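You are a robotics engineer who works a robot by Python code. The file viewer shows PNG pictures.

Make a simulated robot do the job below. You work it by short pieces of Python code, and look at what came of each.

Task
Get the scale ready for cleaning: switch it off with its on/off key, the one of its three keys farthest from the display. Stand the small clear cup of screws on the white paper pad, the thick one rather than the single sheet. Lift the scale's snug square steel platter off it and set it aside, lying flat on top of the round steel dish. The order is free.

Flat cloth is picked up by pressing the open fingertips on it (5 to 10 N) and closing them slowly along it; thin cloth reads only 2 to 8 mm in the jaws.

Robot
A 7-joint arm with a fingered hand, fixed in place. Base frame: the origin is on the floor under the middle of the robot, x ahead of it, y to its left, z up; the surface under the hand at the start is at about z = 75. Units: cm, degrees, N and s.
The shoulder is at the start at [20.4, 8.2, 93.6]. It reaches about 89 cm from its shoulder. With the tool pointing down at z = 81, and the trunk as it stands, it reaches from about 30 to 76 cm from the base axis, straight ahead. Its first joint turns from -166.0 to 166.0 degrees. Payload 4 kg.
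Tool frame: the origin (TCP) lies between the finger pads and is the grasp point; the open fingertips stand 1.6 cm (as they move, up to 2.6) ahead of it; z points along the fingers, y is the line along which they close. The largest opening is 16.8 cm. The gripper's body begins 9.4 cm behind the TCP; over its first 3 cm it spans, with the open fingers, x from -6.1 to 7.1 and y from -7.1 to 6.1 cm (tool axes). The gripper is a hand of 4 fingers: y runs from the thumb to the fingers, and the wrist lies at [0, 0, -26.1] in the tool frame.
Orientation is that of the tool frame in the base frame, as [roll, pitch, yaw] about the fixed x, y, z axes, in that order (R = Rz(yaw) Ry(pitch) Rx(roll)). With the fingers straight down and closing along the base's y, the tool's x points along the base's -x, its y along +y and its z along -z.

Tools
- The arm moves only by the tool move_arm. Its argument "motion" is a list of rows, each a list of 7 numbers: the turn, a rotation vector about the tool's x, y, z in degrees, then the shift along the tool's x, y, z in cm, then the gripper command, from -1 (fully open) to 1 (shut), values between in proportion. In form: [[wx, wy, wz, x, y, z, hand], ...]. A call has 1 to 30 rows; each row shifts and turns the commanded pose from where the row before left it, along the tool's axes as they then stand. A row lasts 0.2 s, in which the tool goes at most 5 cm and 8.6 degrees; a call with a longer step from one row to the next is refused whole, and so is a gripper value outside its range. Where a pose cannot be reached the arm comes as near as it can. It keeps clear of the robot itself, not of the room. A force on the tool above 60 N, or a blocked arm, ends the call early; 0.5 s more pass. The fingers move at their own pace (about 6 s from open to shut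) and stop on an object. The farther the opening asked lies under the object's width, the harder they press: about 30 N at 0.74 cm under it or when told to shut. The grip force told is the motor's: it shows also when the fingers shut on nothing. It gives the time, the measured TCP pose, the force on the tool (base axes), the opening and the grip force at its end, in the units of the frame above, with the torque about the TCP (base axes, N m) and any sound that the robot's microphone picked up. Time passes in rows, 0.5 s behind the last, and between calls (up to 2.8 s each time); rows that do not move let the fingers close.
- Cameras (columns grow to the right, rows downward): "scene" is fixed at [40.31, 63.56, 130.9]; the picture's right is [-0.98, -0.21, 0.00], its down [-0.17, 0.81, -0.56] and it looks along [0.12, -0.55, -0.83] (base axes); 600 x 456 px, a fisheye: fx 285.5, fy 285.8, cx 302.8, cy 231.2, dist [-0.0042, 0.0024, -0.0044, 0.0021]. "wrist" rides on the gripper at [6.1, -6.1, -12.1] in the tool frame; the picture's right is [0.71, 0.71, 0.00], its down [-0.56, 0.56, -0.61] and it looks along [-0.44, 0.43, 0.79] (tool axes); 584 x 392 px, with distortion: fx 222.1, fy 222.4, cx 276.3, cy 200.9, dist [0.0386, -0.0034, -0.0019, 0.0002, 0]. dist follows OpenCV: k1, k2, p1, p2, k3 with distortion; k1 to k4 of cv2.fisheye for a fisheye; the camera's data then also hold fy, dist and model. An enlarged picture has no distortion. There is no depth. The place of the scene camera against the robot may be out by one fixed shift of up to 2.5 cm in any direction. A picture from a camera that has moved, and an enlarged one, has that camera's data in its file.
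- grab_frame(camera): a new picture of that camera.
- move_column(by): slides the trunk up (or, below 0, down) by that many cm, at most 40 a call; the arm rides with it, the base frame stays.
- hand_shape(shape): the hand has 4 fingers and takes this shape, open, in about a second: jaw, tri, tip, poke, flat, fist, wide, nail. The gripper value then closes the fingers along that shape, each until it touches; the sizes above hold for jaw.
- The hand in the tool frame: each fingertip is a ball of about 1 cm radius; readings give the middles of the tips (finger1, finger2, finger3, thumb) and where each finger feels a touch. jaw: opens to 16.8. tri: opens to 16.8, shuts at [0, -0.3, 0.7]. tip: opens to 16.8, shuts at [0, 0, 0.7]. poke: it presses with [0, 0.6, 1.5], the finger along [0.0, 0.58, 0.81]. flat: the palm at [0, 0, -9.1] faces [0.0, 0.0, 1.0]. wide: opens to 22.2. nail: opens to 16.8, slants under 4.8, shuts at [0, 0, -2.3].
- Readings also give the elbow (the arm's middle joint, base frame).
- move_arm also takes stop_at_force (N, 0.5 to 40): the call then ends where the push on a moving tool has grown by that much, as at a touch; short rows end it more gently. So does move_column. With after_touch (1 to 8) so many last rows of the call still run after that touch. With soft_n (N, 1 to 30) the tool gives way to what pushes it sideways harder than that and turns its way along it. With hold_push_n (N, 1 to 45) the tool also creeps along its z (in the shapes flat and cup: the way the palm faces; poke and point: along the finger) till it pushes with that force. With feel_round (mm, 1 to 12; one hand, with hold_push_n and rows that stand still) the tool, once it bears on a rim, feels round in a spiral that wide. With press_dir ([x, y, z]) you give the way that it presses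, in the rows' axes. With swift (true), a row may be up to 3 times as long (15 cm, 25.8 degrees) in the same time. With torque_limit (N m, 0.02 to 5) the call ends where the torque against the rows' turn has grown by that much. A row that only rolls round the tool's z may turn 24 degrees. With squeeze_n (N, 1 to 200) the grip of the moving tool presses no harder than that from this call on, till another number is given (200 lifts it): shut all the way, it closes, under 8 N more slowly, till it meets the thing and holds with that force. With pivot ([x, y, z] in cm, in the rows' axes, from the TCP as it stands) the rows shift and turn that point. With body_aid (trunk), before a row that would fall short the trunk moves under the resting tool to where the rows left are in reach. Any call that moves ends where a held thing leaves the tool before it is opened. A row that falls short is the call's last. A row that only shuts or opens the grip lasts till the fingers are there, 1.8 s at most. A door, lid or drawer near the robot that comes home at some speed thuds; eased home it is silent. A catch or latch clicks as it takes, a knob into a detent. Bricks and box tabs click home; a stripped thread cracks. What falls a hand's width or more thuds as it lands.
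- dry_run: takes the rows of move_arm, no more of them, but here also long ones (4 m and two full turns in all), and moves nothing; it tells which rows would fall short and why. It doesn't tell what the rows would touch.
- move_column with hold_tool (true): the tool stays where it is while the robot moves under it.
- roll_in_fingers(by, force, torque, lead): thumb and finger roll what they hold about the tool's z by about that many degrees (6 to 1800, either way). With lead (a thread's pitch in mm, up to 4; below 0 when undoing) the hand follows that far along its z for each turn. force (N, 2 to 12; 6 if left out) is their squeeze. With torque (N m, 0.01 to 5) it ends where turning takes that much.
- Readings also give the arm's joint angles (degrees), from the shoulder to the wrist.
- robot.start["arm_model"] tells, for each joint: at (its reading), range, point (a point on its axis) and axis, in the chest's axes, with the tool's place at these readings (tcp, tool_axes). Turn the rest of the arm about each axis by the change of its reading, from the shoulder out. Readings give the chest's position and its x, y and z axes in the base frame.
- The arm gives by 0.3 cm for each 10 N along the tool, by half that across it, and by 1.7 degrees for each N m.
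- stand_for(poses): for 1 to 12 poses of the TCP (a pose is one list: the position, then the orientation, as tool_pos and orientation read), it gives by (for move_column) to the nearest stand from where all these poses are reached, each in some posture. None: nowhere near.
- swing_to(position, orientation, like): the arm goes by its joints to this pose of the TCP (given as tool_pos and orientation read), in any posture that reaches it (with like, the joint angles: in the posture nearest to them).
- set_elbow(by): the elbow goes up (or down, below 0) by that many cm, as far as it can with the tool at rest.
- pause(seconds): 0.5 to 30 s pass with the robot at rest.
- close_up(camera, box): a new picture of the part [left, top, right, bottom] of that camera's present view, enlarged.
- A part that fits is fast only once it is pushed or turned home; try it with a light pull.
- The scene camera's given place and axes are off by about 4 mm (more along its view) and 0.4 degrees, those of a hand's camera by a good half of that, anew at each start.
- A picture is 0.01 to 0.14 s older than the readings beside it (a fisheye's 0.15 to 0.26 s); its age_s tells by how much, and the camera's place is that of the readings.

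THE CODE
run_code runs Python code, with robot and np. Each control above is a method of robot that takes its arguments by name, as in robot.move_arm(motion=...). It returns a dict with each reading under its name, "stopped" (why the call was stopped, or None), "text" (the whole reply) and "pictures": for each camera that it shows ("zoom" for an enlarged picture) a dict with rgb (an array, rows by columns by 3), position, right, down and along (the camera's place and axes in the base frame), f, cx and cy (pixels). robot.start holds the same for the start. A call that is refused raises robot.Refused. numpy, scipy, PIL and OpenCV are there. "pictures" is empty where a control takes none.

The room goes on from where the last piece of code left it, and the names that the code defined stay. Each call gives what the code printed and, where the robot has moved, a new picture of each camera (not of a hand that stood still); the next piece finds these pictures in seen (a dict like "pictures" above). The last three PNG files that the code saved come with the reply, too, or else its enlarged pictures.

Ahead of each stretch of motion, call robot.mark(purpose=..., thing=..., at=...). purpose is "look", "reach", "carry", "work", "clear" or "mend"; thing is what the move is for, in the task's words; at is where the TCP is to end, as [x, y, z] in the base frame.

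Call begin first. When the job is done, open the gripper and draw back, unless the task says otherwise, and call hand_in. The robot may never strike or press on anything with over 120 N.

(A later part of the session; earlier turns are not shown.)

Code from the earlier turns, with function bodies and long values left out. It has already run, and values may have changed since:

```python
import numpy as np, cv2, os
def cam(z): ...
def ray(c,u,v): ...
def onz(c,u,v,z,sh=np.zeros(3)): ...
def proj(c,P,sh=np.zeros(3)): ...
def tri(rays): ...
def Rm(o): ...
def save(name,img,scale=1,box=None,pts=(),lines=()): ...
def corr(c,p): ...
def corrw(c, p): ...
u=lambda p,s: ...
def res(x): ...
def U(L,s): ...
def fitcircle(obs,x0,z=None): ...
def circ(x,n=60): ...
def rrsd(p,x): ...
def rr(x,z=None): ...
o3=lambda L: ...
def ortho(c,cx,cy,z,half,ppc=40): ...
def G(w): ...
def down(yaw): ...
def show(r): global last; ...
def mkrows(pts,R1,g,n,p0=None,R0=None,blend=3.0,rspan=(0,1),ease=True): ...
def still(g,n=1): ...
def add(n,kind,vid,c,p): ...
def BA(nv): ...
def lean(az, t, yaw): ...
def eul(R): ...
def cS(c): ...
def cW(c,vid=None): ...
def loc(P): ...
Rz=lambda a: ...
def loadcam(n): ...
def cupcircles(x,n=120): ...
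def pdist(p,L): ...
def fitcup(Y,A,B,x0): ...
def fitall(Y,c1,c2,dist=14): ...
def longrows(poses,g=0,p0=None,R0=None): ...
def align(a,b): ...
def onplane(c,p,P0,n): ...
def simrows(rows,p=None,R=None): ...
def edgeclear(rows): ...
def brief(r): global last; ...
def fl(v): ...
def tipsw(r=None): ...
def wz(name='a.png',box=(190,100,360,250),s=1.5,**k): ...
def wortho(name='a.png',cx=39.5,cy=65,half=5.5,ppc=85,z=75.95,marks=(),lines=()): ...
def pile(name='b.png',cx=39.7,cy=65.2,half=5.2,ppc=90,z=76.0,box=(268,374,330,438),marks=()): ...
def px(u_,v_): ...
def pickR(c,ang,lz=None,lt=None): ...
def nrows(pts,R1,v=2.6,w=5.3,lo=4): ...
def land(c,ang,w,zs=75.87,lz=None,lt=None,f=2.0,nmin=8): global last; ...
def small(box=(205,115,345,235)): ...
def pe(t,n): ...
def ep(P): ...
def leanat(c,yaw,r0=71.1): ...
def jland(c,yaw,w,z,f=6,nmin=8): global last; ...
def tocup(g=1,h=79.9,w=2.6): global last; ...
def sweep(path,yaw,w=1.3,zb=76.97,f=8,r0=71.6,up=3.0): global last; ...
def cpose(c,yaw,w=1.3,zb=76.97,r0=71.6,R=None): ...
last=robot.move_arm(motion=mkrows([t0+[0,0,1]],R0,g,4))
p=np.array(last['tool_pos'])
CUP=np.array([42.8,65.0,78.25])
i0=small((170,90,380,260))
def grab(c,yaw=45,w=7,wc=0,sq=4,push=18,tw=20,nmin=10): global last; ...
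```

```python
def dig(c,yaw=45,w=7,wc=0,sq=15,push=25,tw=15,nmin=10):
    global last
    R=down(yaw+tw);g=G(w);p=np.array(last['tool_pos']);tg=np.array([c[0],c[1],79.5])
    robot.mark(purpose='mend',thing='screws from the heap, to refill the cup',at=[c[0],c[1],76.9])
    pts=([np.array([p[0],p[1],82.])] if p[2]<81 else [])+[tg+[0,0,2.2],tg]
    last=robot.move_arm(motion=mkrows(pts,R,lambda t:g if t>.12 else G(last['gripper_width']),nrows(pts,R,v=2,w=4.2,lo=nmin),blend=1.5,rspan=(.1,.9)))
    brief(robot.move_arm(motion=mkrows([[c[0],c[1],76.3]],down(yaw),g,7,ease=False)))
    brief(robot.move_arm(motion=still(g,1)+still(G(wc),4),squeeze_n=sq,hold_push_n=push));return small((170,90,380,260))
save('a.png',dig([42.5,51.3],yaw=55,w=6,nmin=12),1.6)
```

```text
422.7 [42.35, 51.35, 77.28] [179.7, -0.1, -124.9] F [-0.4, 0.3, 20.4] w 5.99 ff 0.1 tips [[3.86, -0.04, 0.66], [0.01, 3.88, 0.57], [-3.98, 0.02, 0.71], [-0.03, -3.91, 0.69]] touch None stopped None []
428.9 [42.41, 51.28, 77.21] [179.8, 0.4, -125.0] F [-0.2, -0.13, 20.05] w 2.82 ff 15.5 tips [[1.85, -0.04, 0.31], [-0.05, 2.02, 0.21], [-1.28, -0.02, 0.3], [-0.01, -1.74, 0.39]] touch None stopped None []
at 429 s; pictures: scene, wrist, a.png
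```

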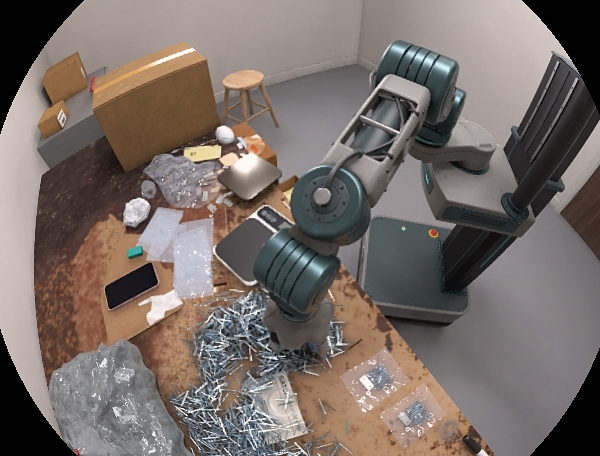

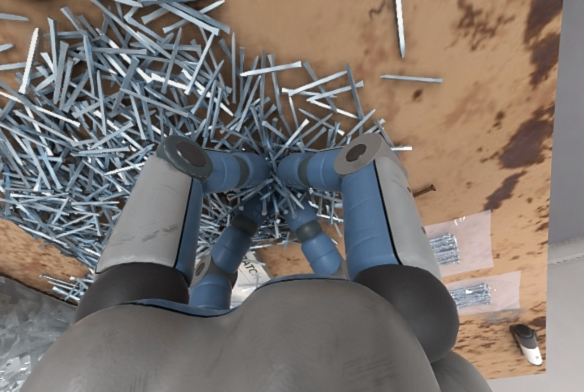

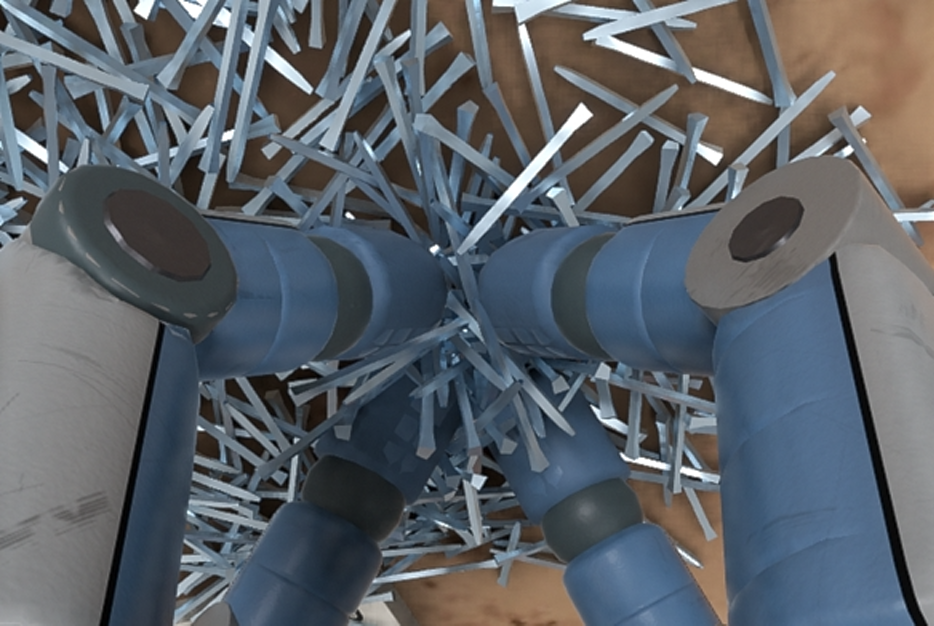

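```python
def lift(sq=10):
    p=np.array(last['tool_pos']);robot.mark(purpose='mend',thing='screws from the heap, to refill the cup',at=[float(p[0]),float(p[1]),83])
    a_=p+[0,0,3]
    brief(robot.move_arm(motion=mkrows([a_],None,1,12,ease=False)+mkrows([[p[0],p[1],84.2]],None,1,7,p0=a_)+still(1,4),squeeze_n=sq));return small((170,90,380,260))
save('a.png',lift(),1.6)
q=robot.close_up(camera='scene',box=[235,290,350,420]);save('b.png',cam(q)['rgb'],1.2)
```

```text
434.2 [42.32, 51.35, 83.24] [179.8, 0.2, -125.1] F [-0.54, 0.45, 3.52] w 0.47 ff 9.7 tips [[0.9, -0.05, 0.64], [0.09, 1.15, 0.7], [-1.7, 0.0, 0.67], [0.03, -1.02, 0.57]] touch None stopped None []
at 435 s; pictures: scene, wrist, a.png, b.png
```

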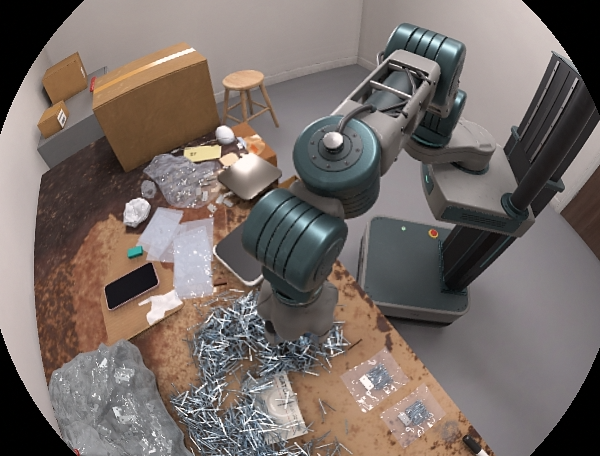

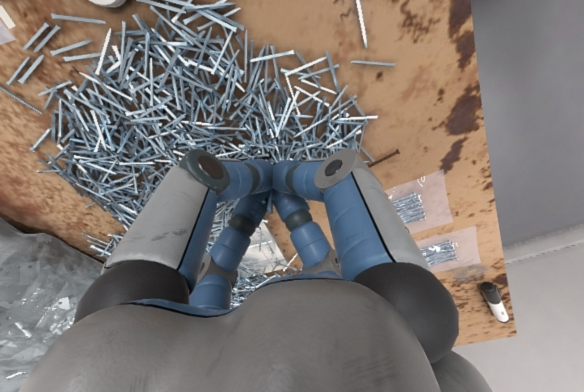

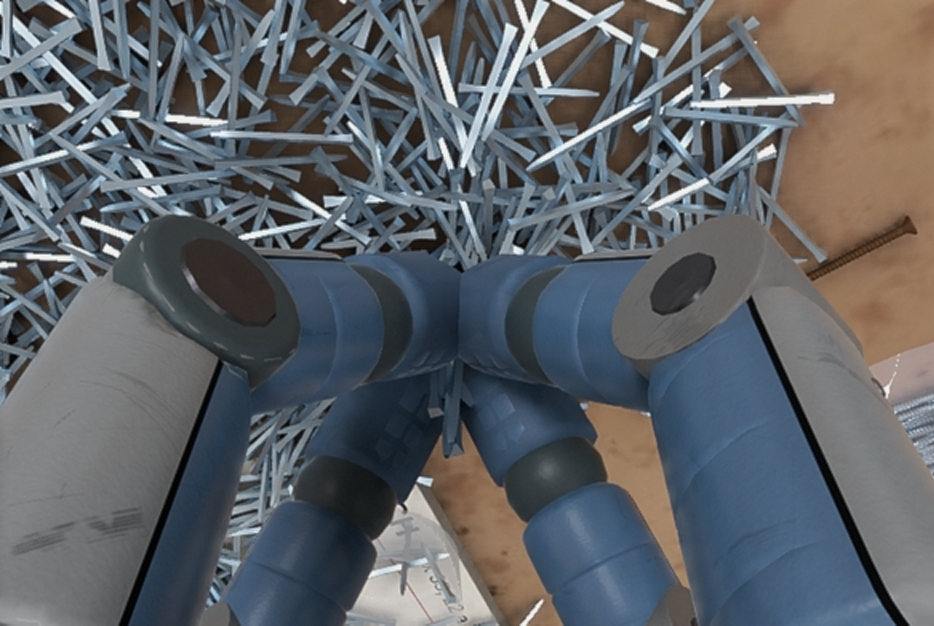

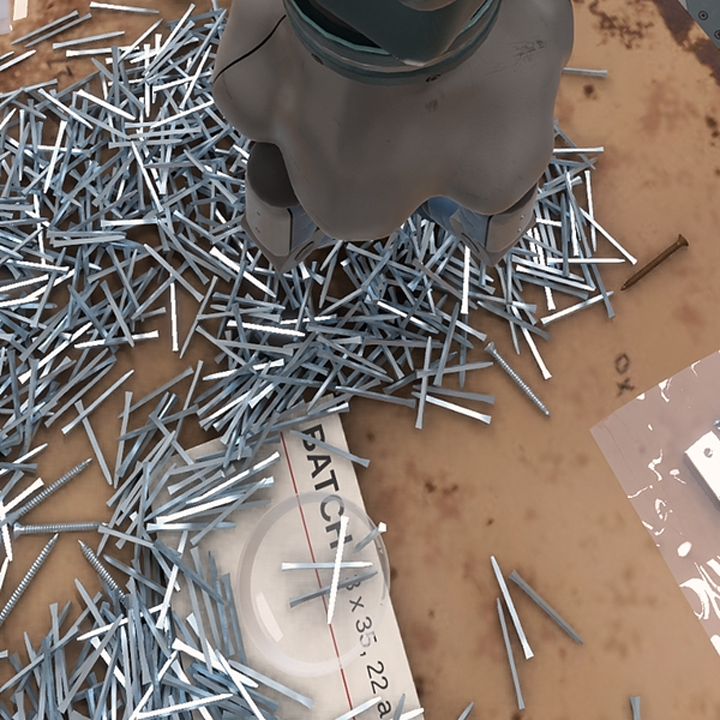

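```python
def deliver(h=80.9,w=2.4):
    global last
    p=np.array(last['tool_pos']);y0=(last['orientation'][2])%360-180
    R=lean(61,9,y0);tg=np.array([CUP[0],CUP[1],h])-[.7*R[0,2],.7*R[1,2],0]
    robot.mark(purpose='mend',thing='screws from the heap, to refill the cup',at=fl(tg))
    rows=mkrows([[tg[0],tg[1],82.8],tg],R,1,12,blend=1.2,rspan=(0,.7))
    d=robot.dry_run(motion=rows);assert d['text'].startswith('every'),d['text']
    brief(robot.move_arm(motion=rows));i1=small()
    brief(robot.move_arm(motion=still(G(w),6)));i2=small()
    return np.hstack([i1,i2])
save('a.png',deliver(),1.3)
```

```text
438.3 [42.7, 64.99, 80.81] [179.1, 8.8, -125.0] F [-0.3, 2.7, 3.3] w 0.46 ff 10.5 tips [[0.9, -0.05, 0.64], [0.09, 1.15, 0.7], [-1.7, 0.0, 0.67], [0.03, -1.02, 0.57]] touch None stopped None []
440.6 [42.81, 64.87, 80.83] [179.1, 8.7, -125.0] F [0.07, 0.47, 0.69] w 2.54 ff 0.1 tips [[2.16, -0.02, 0.55], [-0.03, 2.18, 0.77], [-2.1, -0.02, 0.59], [-0.02, -2.17, 0.73]] touch None stopped None []
at 441 s; pictures: scene, wrist, a.png
```

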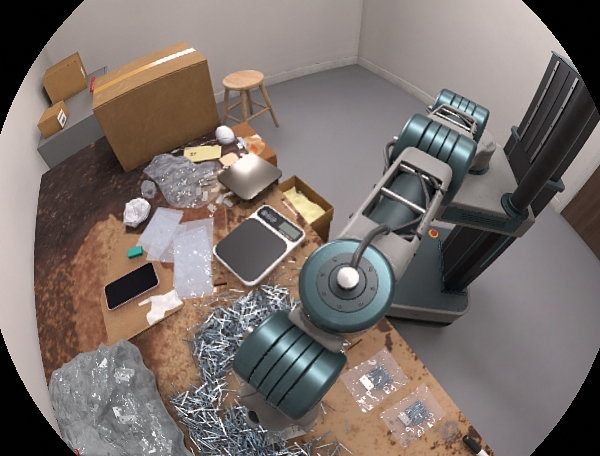

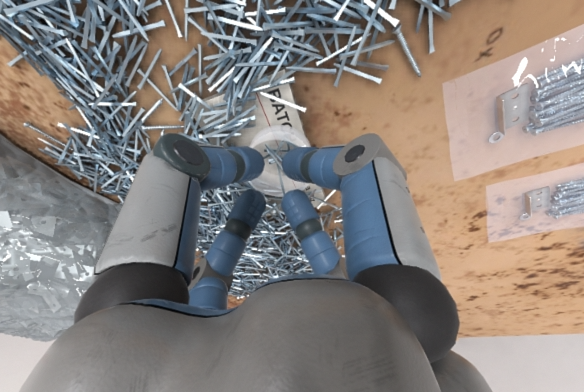

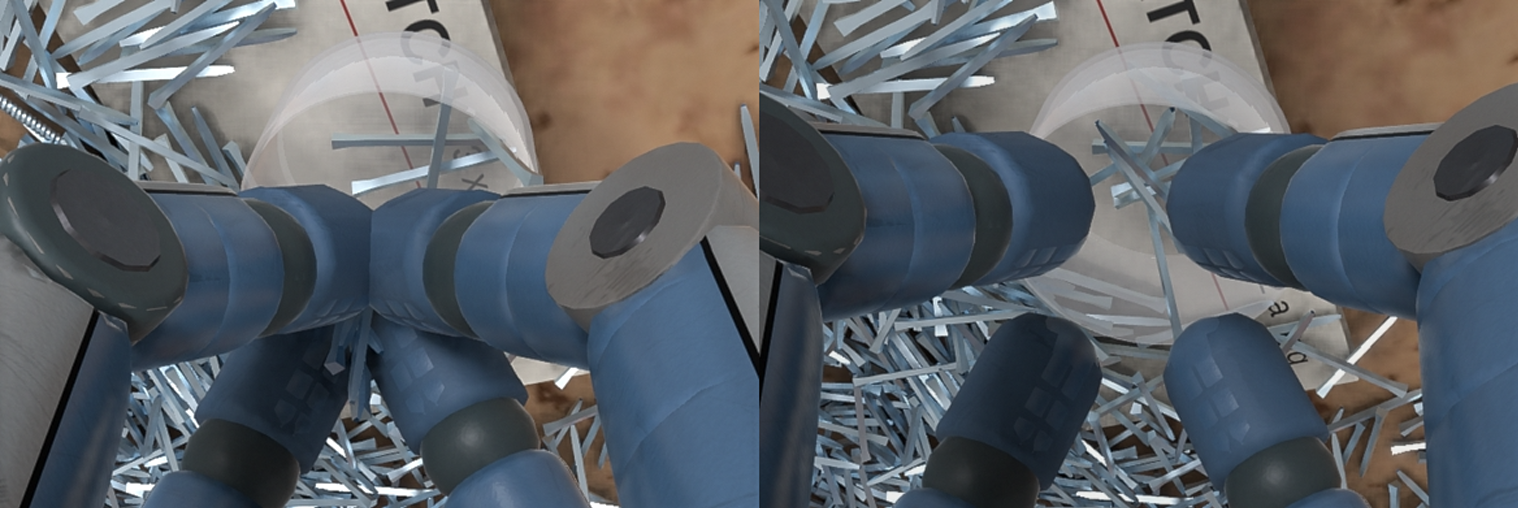

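```python
def cupview(name='b.png',s=1.3):
    q=robot.close_up(camera='scene',box=[252,375,308,433]);save(name,cam(q)['rgb'],s);return cS(cam(q))
i1=dig([45.0,51.0],yaw=45,w=7,sq=28,push=32,nmin=12);i2=lift(sq=5)
save('a.png',np.hstack([i1,i2]),1.3);cupview();
```

```text
446.2 [44.94, 51.13, 77.09] [179.8, 0.1, -134.9] F [-2.0, -2.2, 18.4] w 7.05 ff 0.0 tips [[4.55, 0.1, 0.56], [0.03, 4.39, 0.61], [-4.46, 0.1, 0.63], [-0.13, -4.36, 0.72]] touch None stopped None []
452.7 [45.08, 50.97, 76.94] [-179.7, 0.4, -135.0] F [0.34, -0.94, 20.74] w 3.01 ff 28.0 tips [[2.0, -0.04, 0.31], [-0.01, 1.29, 0.24], [-0.06, -0.01, -0.19], [0.0, -1.97, 0.31]] touch None stopped None []
457.8 [44.83, 50.99, 83.17] [-180.0, 0.2, -135.0] F [-0.13, 0.01, 3.29] w 0.0 ff 4.8 tips [[1.98, -0.01, 0.77], [-0.04, 0.32, 0.72], [-1.28, -0.01, 1.29], [-0.04, -1.32, 0.73]] touch None stopped None []
at 459 s; pictures: scene, wrist, a.png, b.png
```

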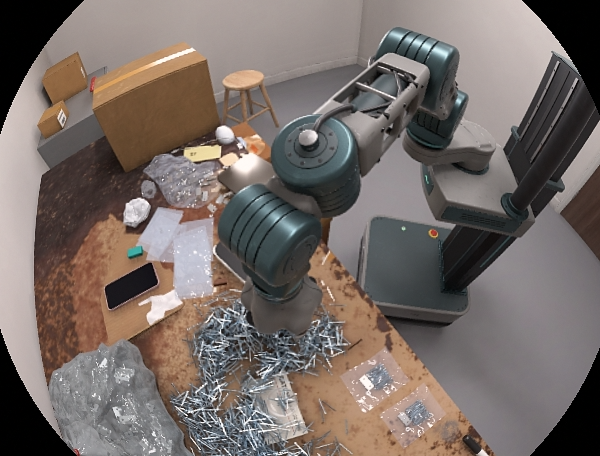

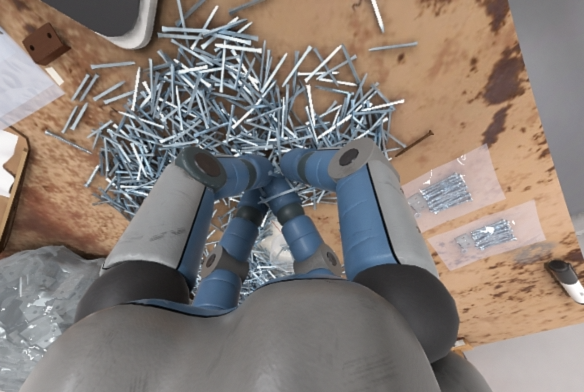

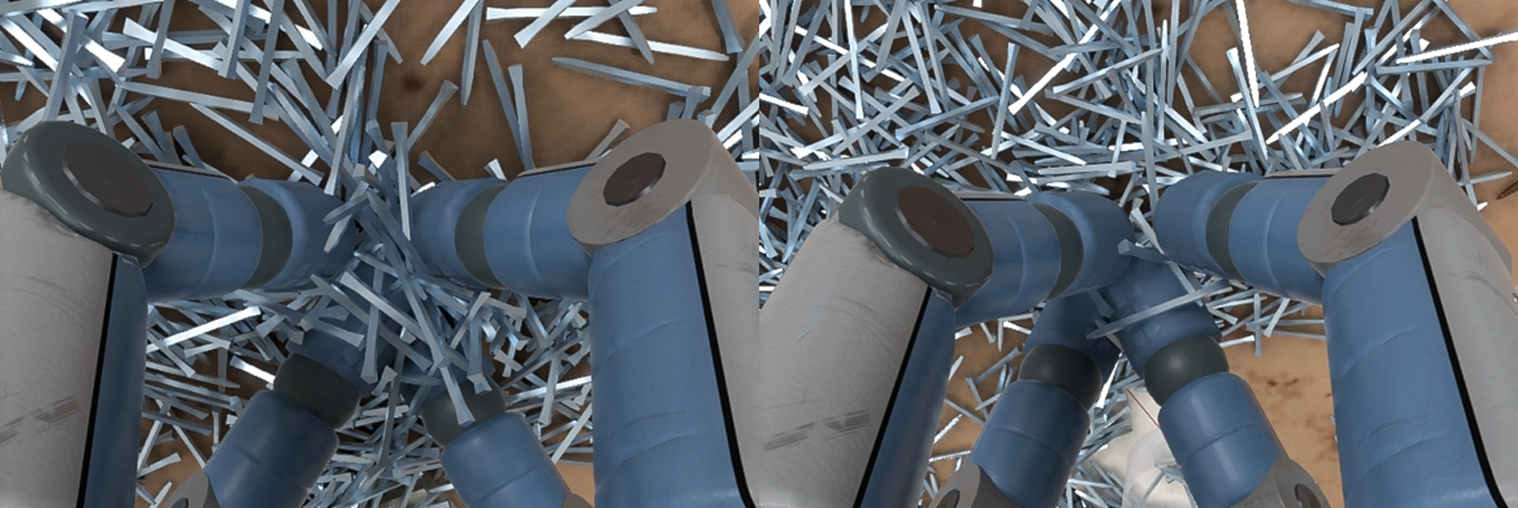

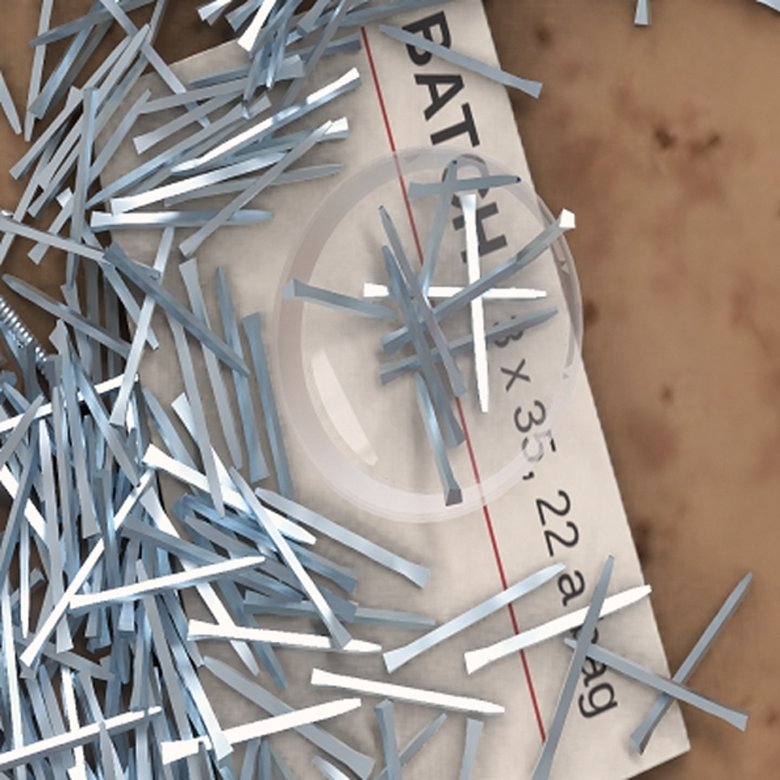

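```python
i0=deliver();save('a.png',i0,1.1)
i1=dig([45.5,51.0],yaw=5,w=6.5,sq=15,push=25,nmin=12);i2=lift(sq=5)
save('c.png',np.hstack([i1,i2]),1.0);cupview();
```

```text
462.0 [42.69, 65.08, 80.85] [177.5, 8.4, -135.1] F [-0.3, -0.2, 3.0] w 0.0 ff 4.9 tips [[1.98, -0.01, 0.77], [-0.04, 0.32, 0.72], [-1.28, -0.01, 1.29], [-0.04, -1.32, 0.73]] touch None stopped None []
464.3 [42.74, 64.99, 80.68] [177.5, 8.4, -135.1] F [-0.03, 0.12, 0.8] w 2.58 ff 0.0 tips [[2.06, 0.0, 0.62], [-0.02, 2.2, 0.72], [-2.19, 0.0, 0.64], [0.0, -2.08, 0.63]] touch None stopped None []
469.4 [45.27, 51.17, 77.19] [179.4, 0.1, -174.9] F [-1.7, -0.1, 21.7] w 6.51 ff 0.1 tips [[4.23, 0.0, 0.71], [0.01, 4.05, 0.59], [-4.08, -0.01, 0.59], [-0.03, -4.23, 0.73]] touch None stopped None []
475.9 [45.32, 51.11, 77.07] [179.8, 0.0, -175.2] F [-0.99, -0.27, 20.1] w 3.4 ff 15.1 tips [[1.24, 0.05, 0.36], [0.02, 1.94, 0.31], [-1.69, 0.05, 0.49], [0.07, -2.36, 0.39]] touch None stopped None []
480.9 [45.34, 50.84, 83.3] [179.9, -0.3, -175.1] F [-0.6, 0.15, 3.58] w 0.98 ff 4.9 tips [[0.78, 0.03, 0.69], [0.01, 1.46, 0.53], [-2.12, -0.03, 0.84], [-0.04, -1.54, 0.76]] touch None stopped None []
at 482 s; pictures: scene, wrist, a.png, c.png, b.png
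```

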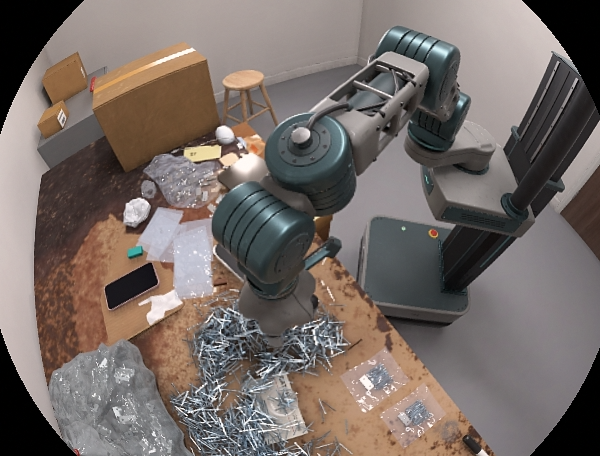

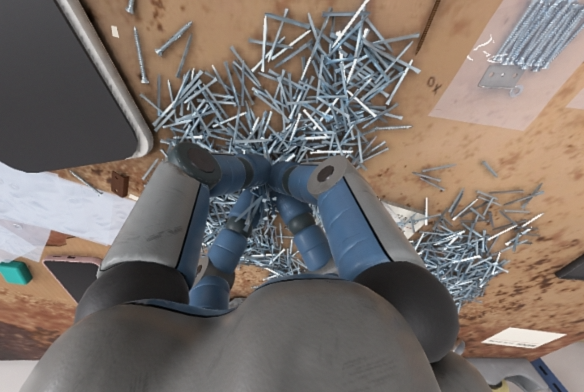

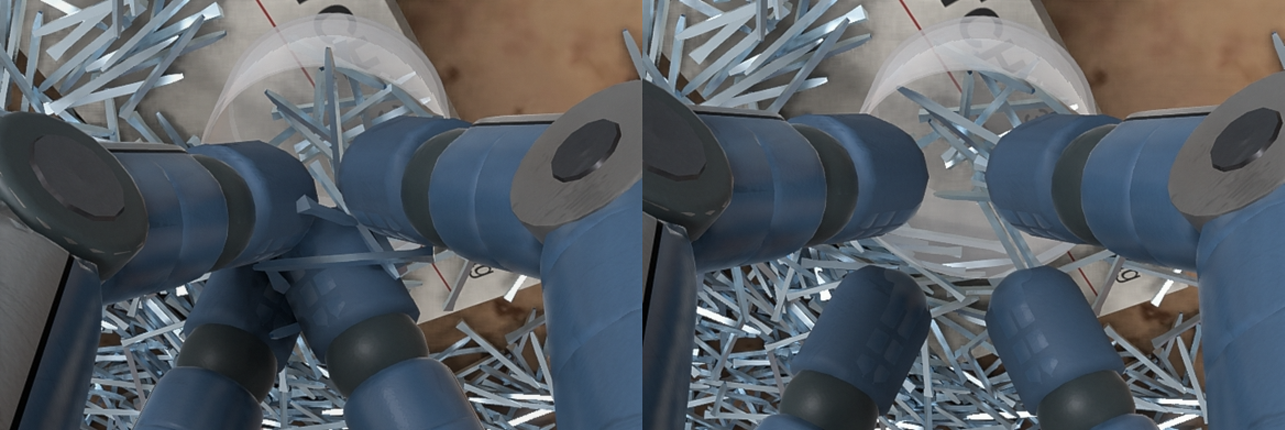

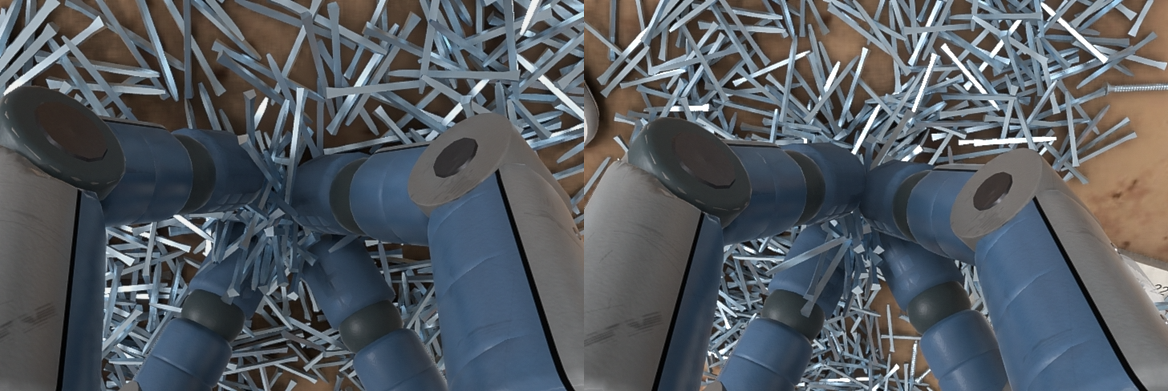

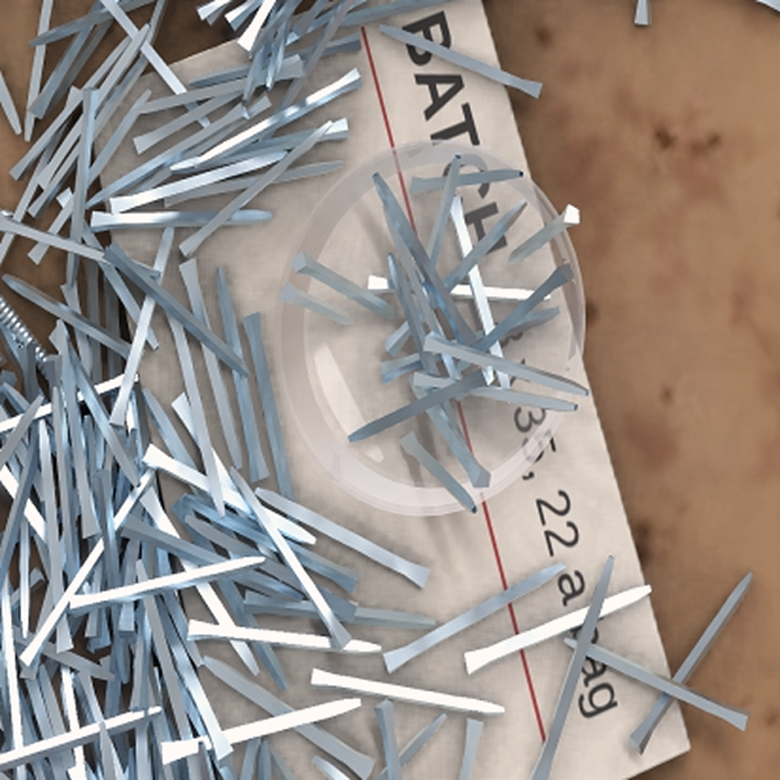

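```python
CUP=np.array([42.6,64.9,78.25])
i0=deliver(h=81.5);save('a.png',i0,1.1)
p=np.array(last['tool_pos']);tg=np.array([42.,53.,85.])
robot.mark(purpose='clear',thing='small clear cup of screws',at=fl(tg))
brief(robot.move_arm(motion=mkrows([p+[0,0,2.5],tg],down(15),G(3.5),9,blend=1.5,rspan=(.3,1))))
cupview(s=1.7);
```

```text
485.0 [42.5, 65.02, 81.54] [172.7, 5.1, -175.3] F [1.2, 0.1, 2.3] w 0.97 ff 4.9 tips [[0.58, -0.02, 0.72], [0.0, 1.33, 0.64], [-2.12, -0.03, 0.84], [0.01, -1.46, 0.54]] touch None stopped None []
487.3 [42.66, 64.9, 81.34] [172.8, 5.0, -175.3] F [0.1, -0.15, 0.85] w 2.29 ff 0.1 tips [[2.19, -0.05, 0.63], [-0.03, 2.29, 0.68], [-2.13, -0.03, 0.64], [0.01, -2.15, 0.76]] touch None stopped None []
489.9 [41.92, 53.06, 85.07] [180.0, 0.4, -165.3] F [0.0, 0.0, -0.3] w 3.47 ff 0.2 tips [[2.71, 0.07, 0.53], [0.0, 2.72, 0.69], [-2.69, 0.02, 0.72], [0.01, -2.73, 0.74]] touch None stopped None []
at 490 s; pictures: scene, wrist, a.png, b.png
```

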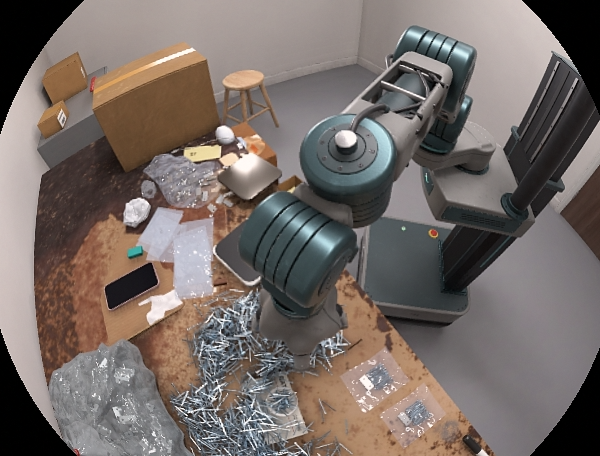

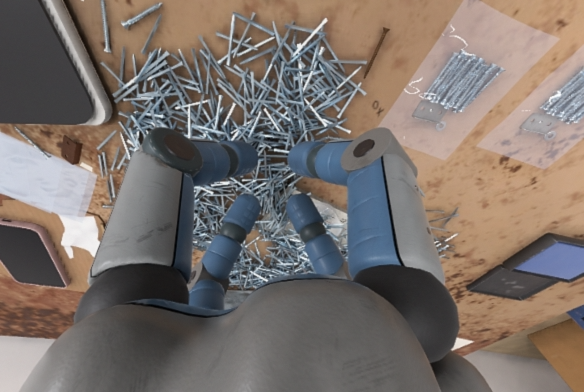

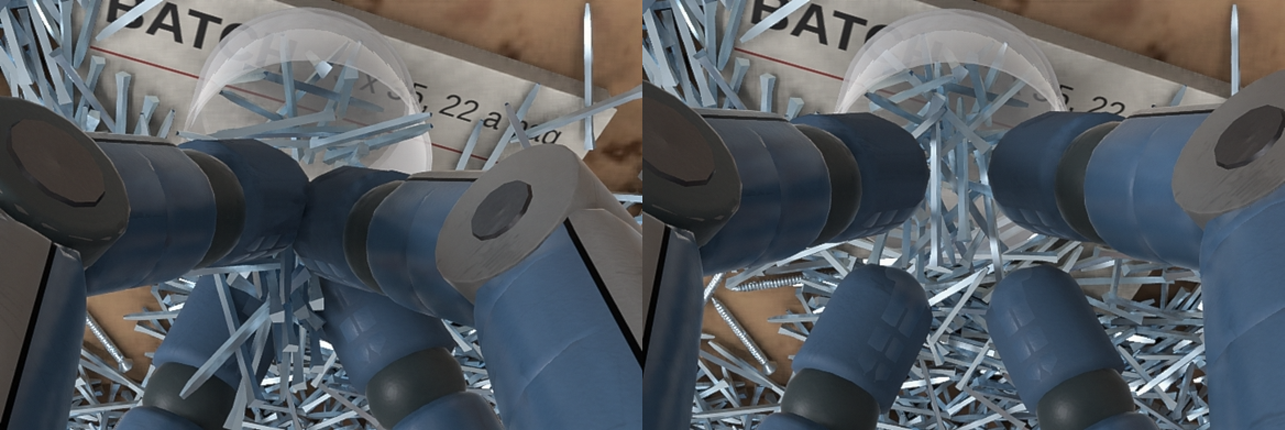

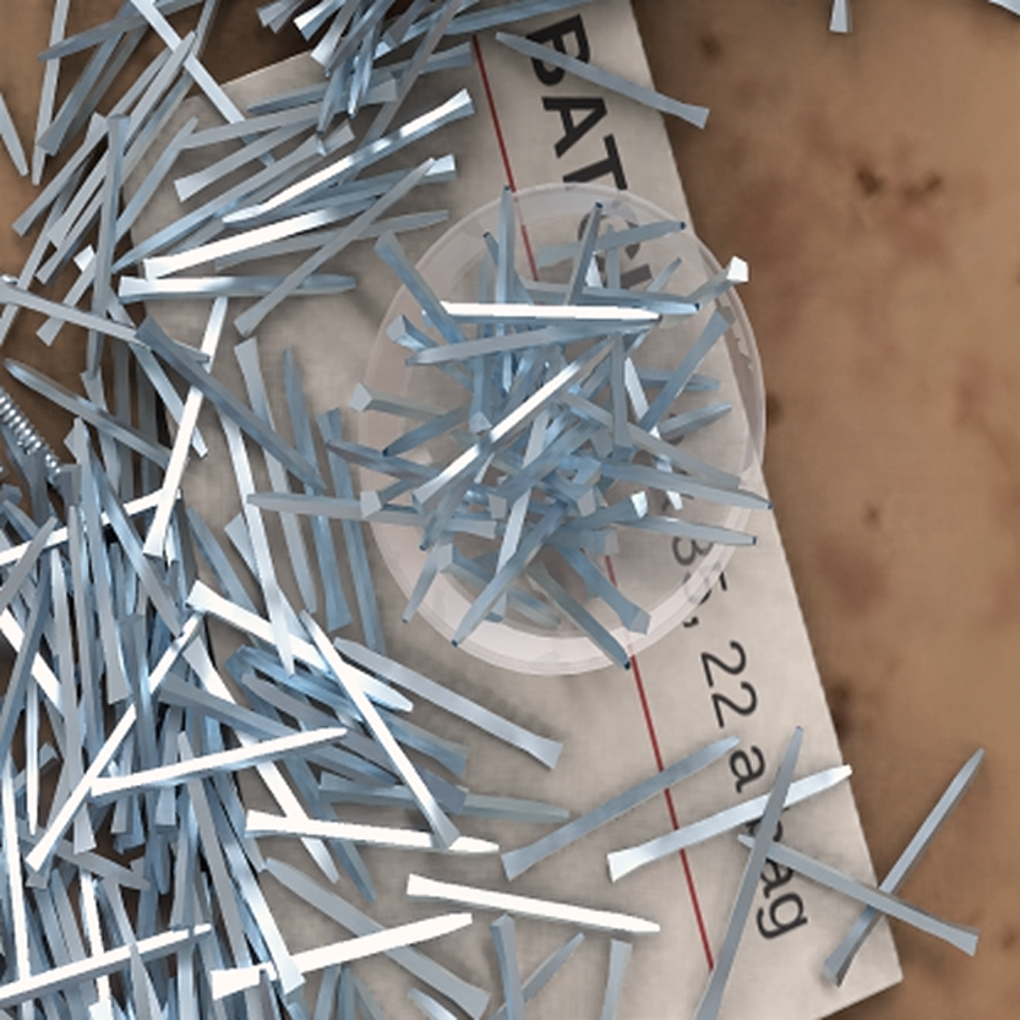

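```python
robot.mark(purpose='clear', thing='small clear cup of screws', at=[37,42,100])
g0=G(3.5)
rows=mkrows([[41.5,52,94],[37,42,100]],None,lambda t: g0 if t<0.1 else -1.0,24,blend=4)
d=robot.dry_run(motion=rows);print(d['text'][:400])
r=brief(robot.move_arm(motion=rows))
```

```text
every row is in reach
fingertips at the last pose, as now bent (base frame): [[34.4, 41.2, 99.4], [36.4, 44.5, 99.3], [39.7, 42.6, 99.3], [37.8, 39.3, 99.3]]
495.7 [37.02, 41.94, 99.95] [179.9, 0.3, -165.3] F [-0.1, -0.3, 0.1] w 16.79 ff 0.0 tips [[9.39, 0.01, 0.66], [-0.01, 9.35, 0.73], [-9.36, 0.0, 0.72], [-0.01, -9.28, 0.7]] touch None stopped None []
at 496 s; pictures: scene, wrist
```

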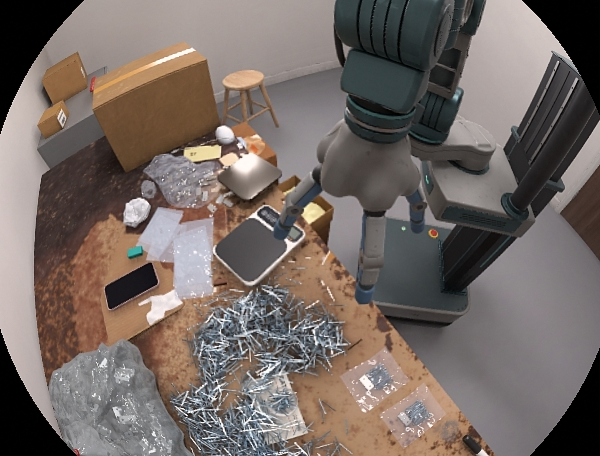

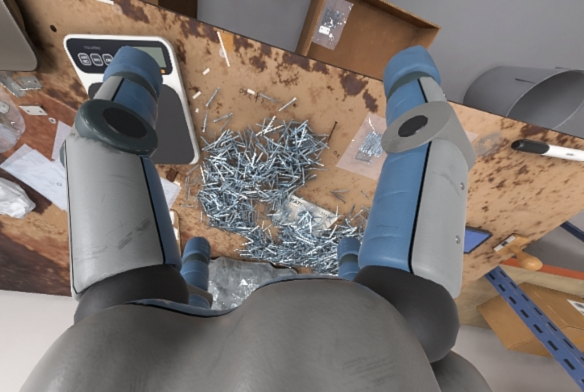

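```python
q=robot.close_up(camera='scene',box=[230,355,330,455]);save('a.png',cam(q)['rgb'],1.3)
q=robot.close_up(camera='scene',box=[200,140,320,295]);save('b.png',cam(q)['rgb'],1.3)
q=robot.close_up(camera='wrist',box=[50,20,210,130]);save('c.png',cam(q)['rgb'],1.2)
```

```text
at 500 s; pictures: a.png, b.png, c.png
```

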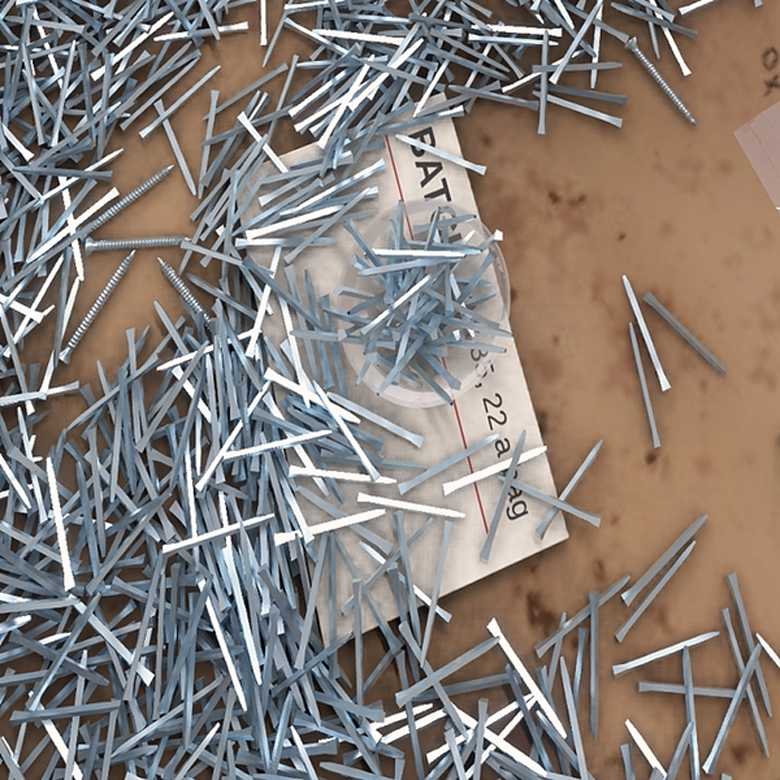

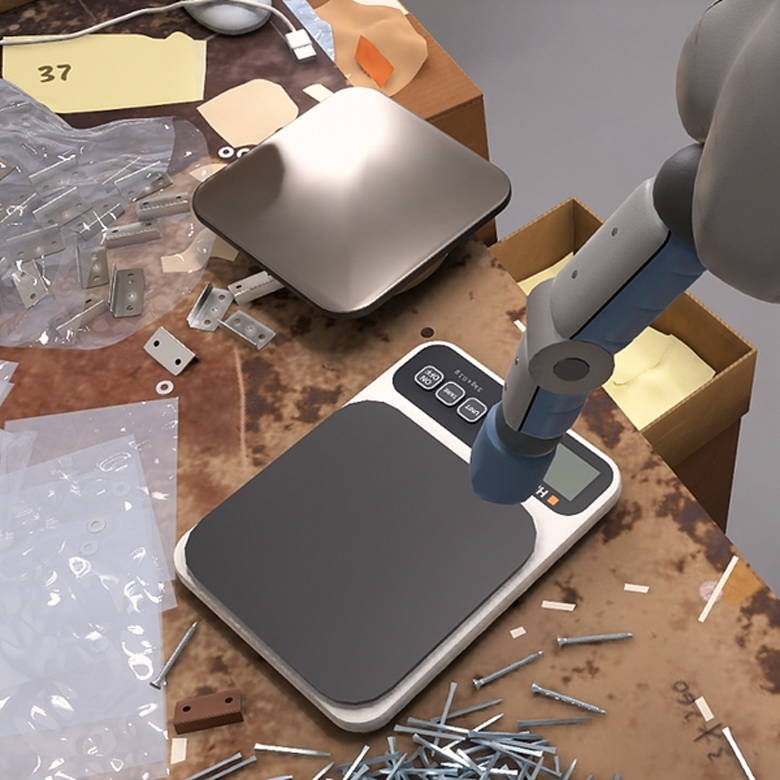

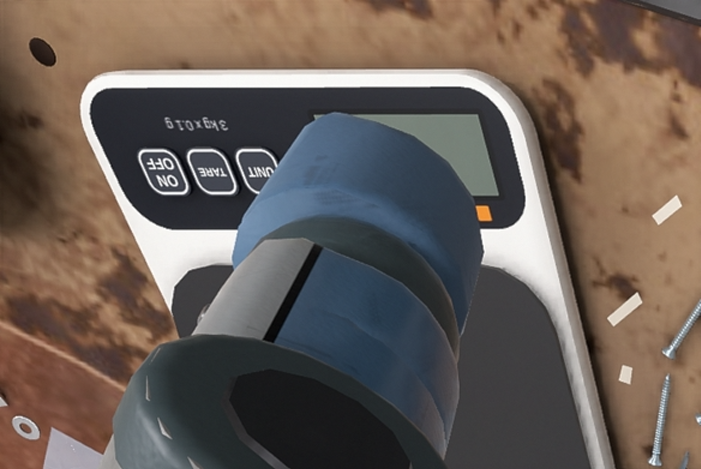

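Request:
hand_in()

```text
Handed in.
```

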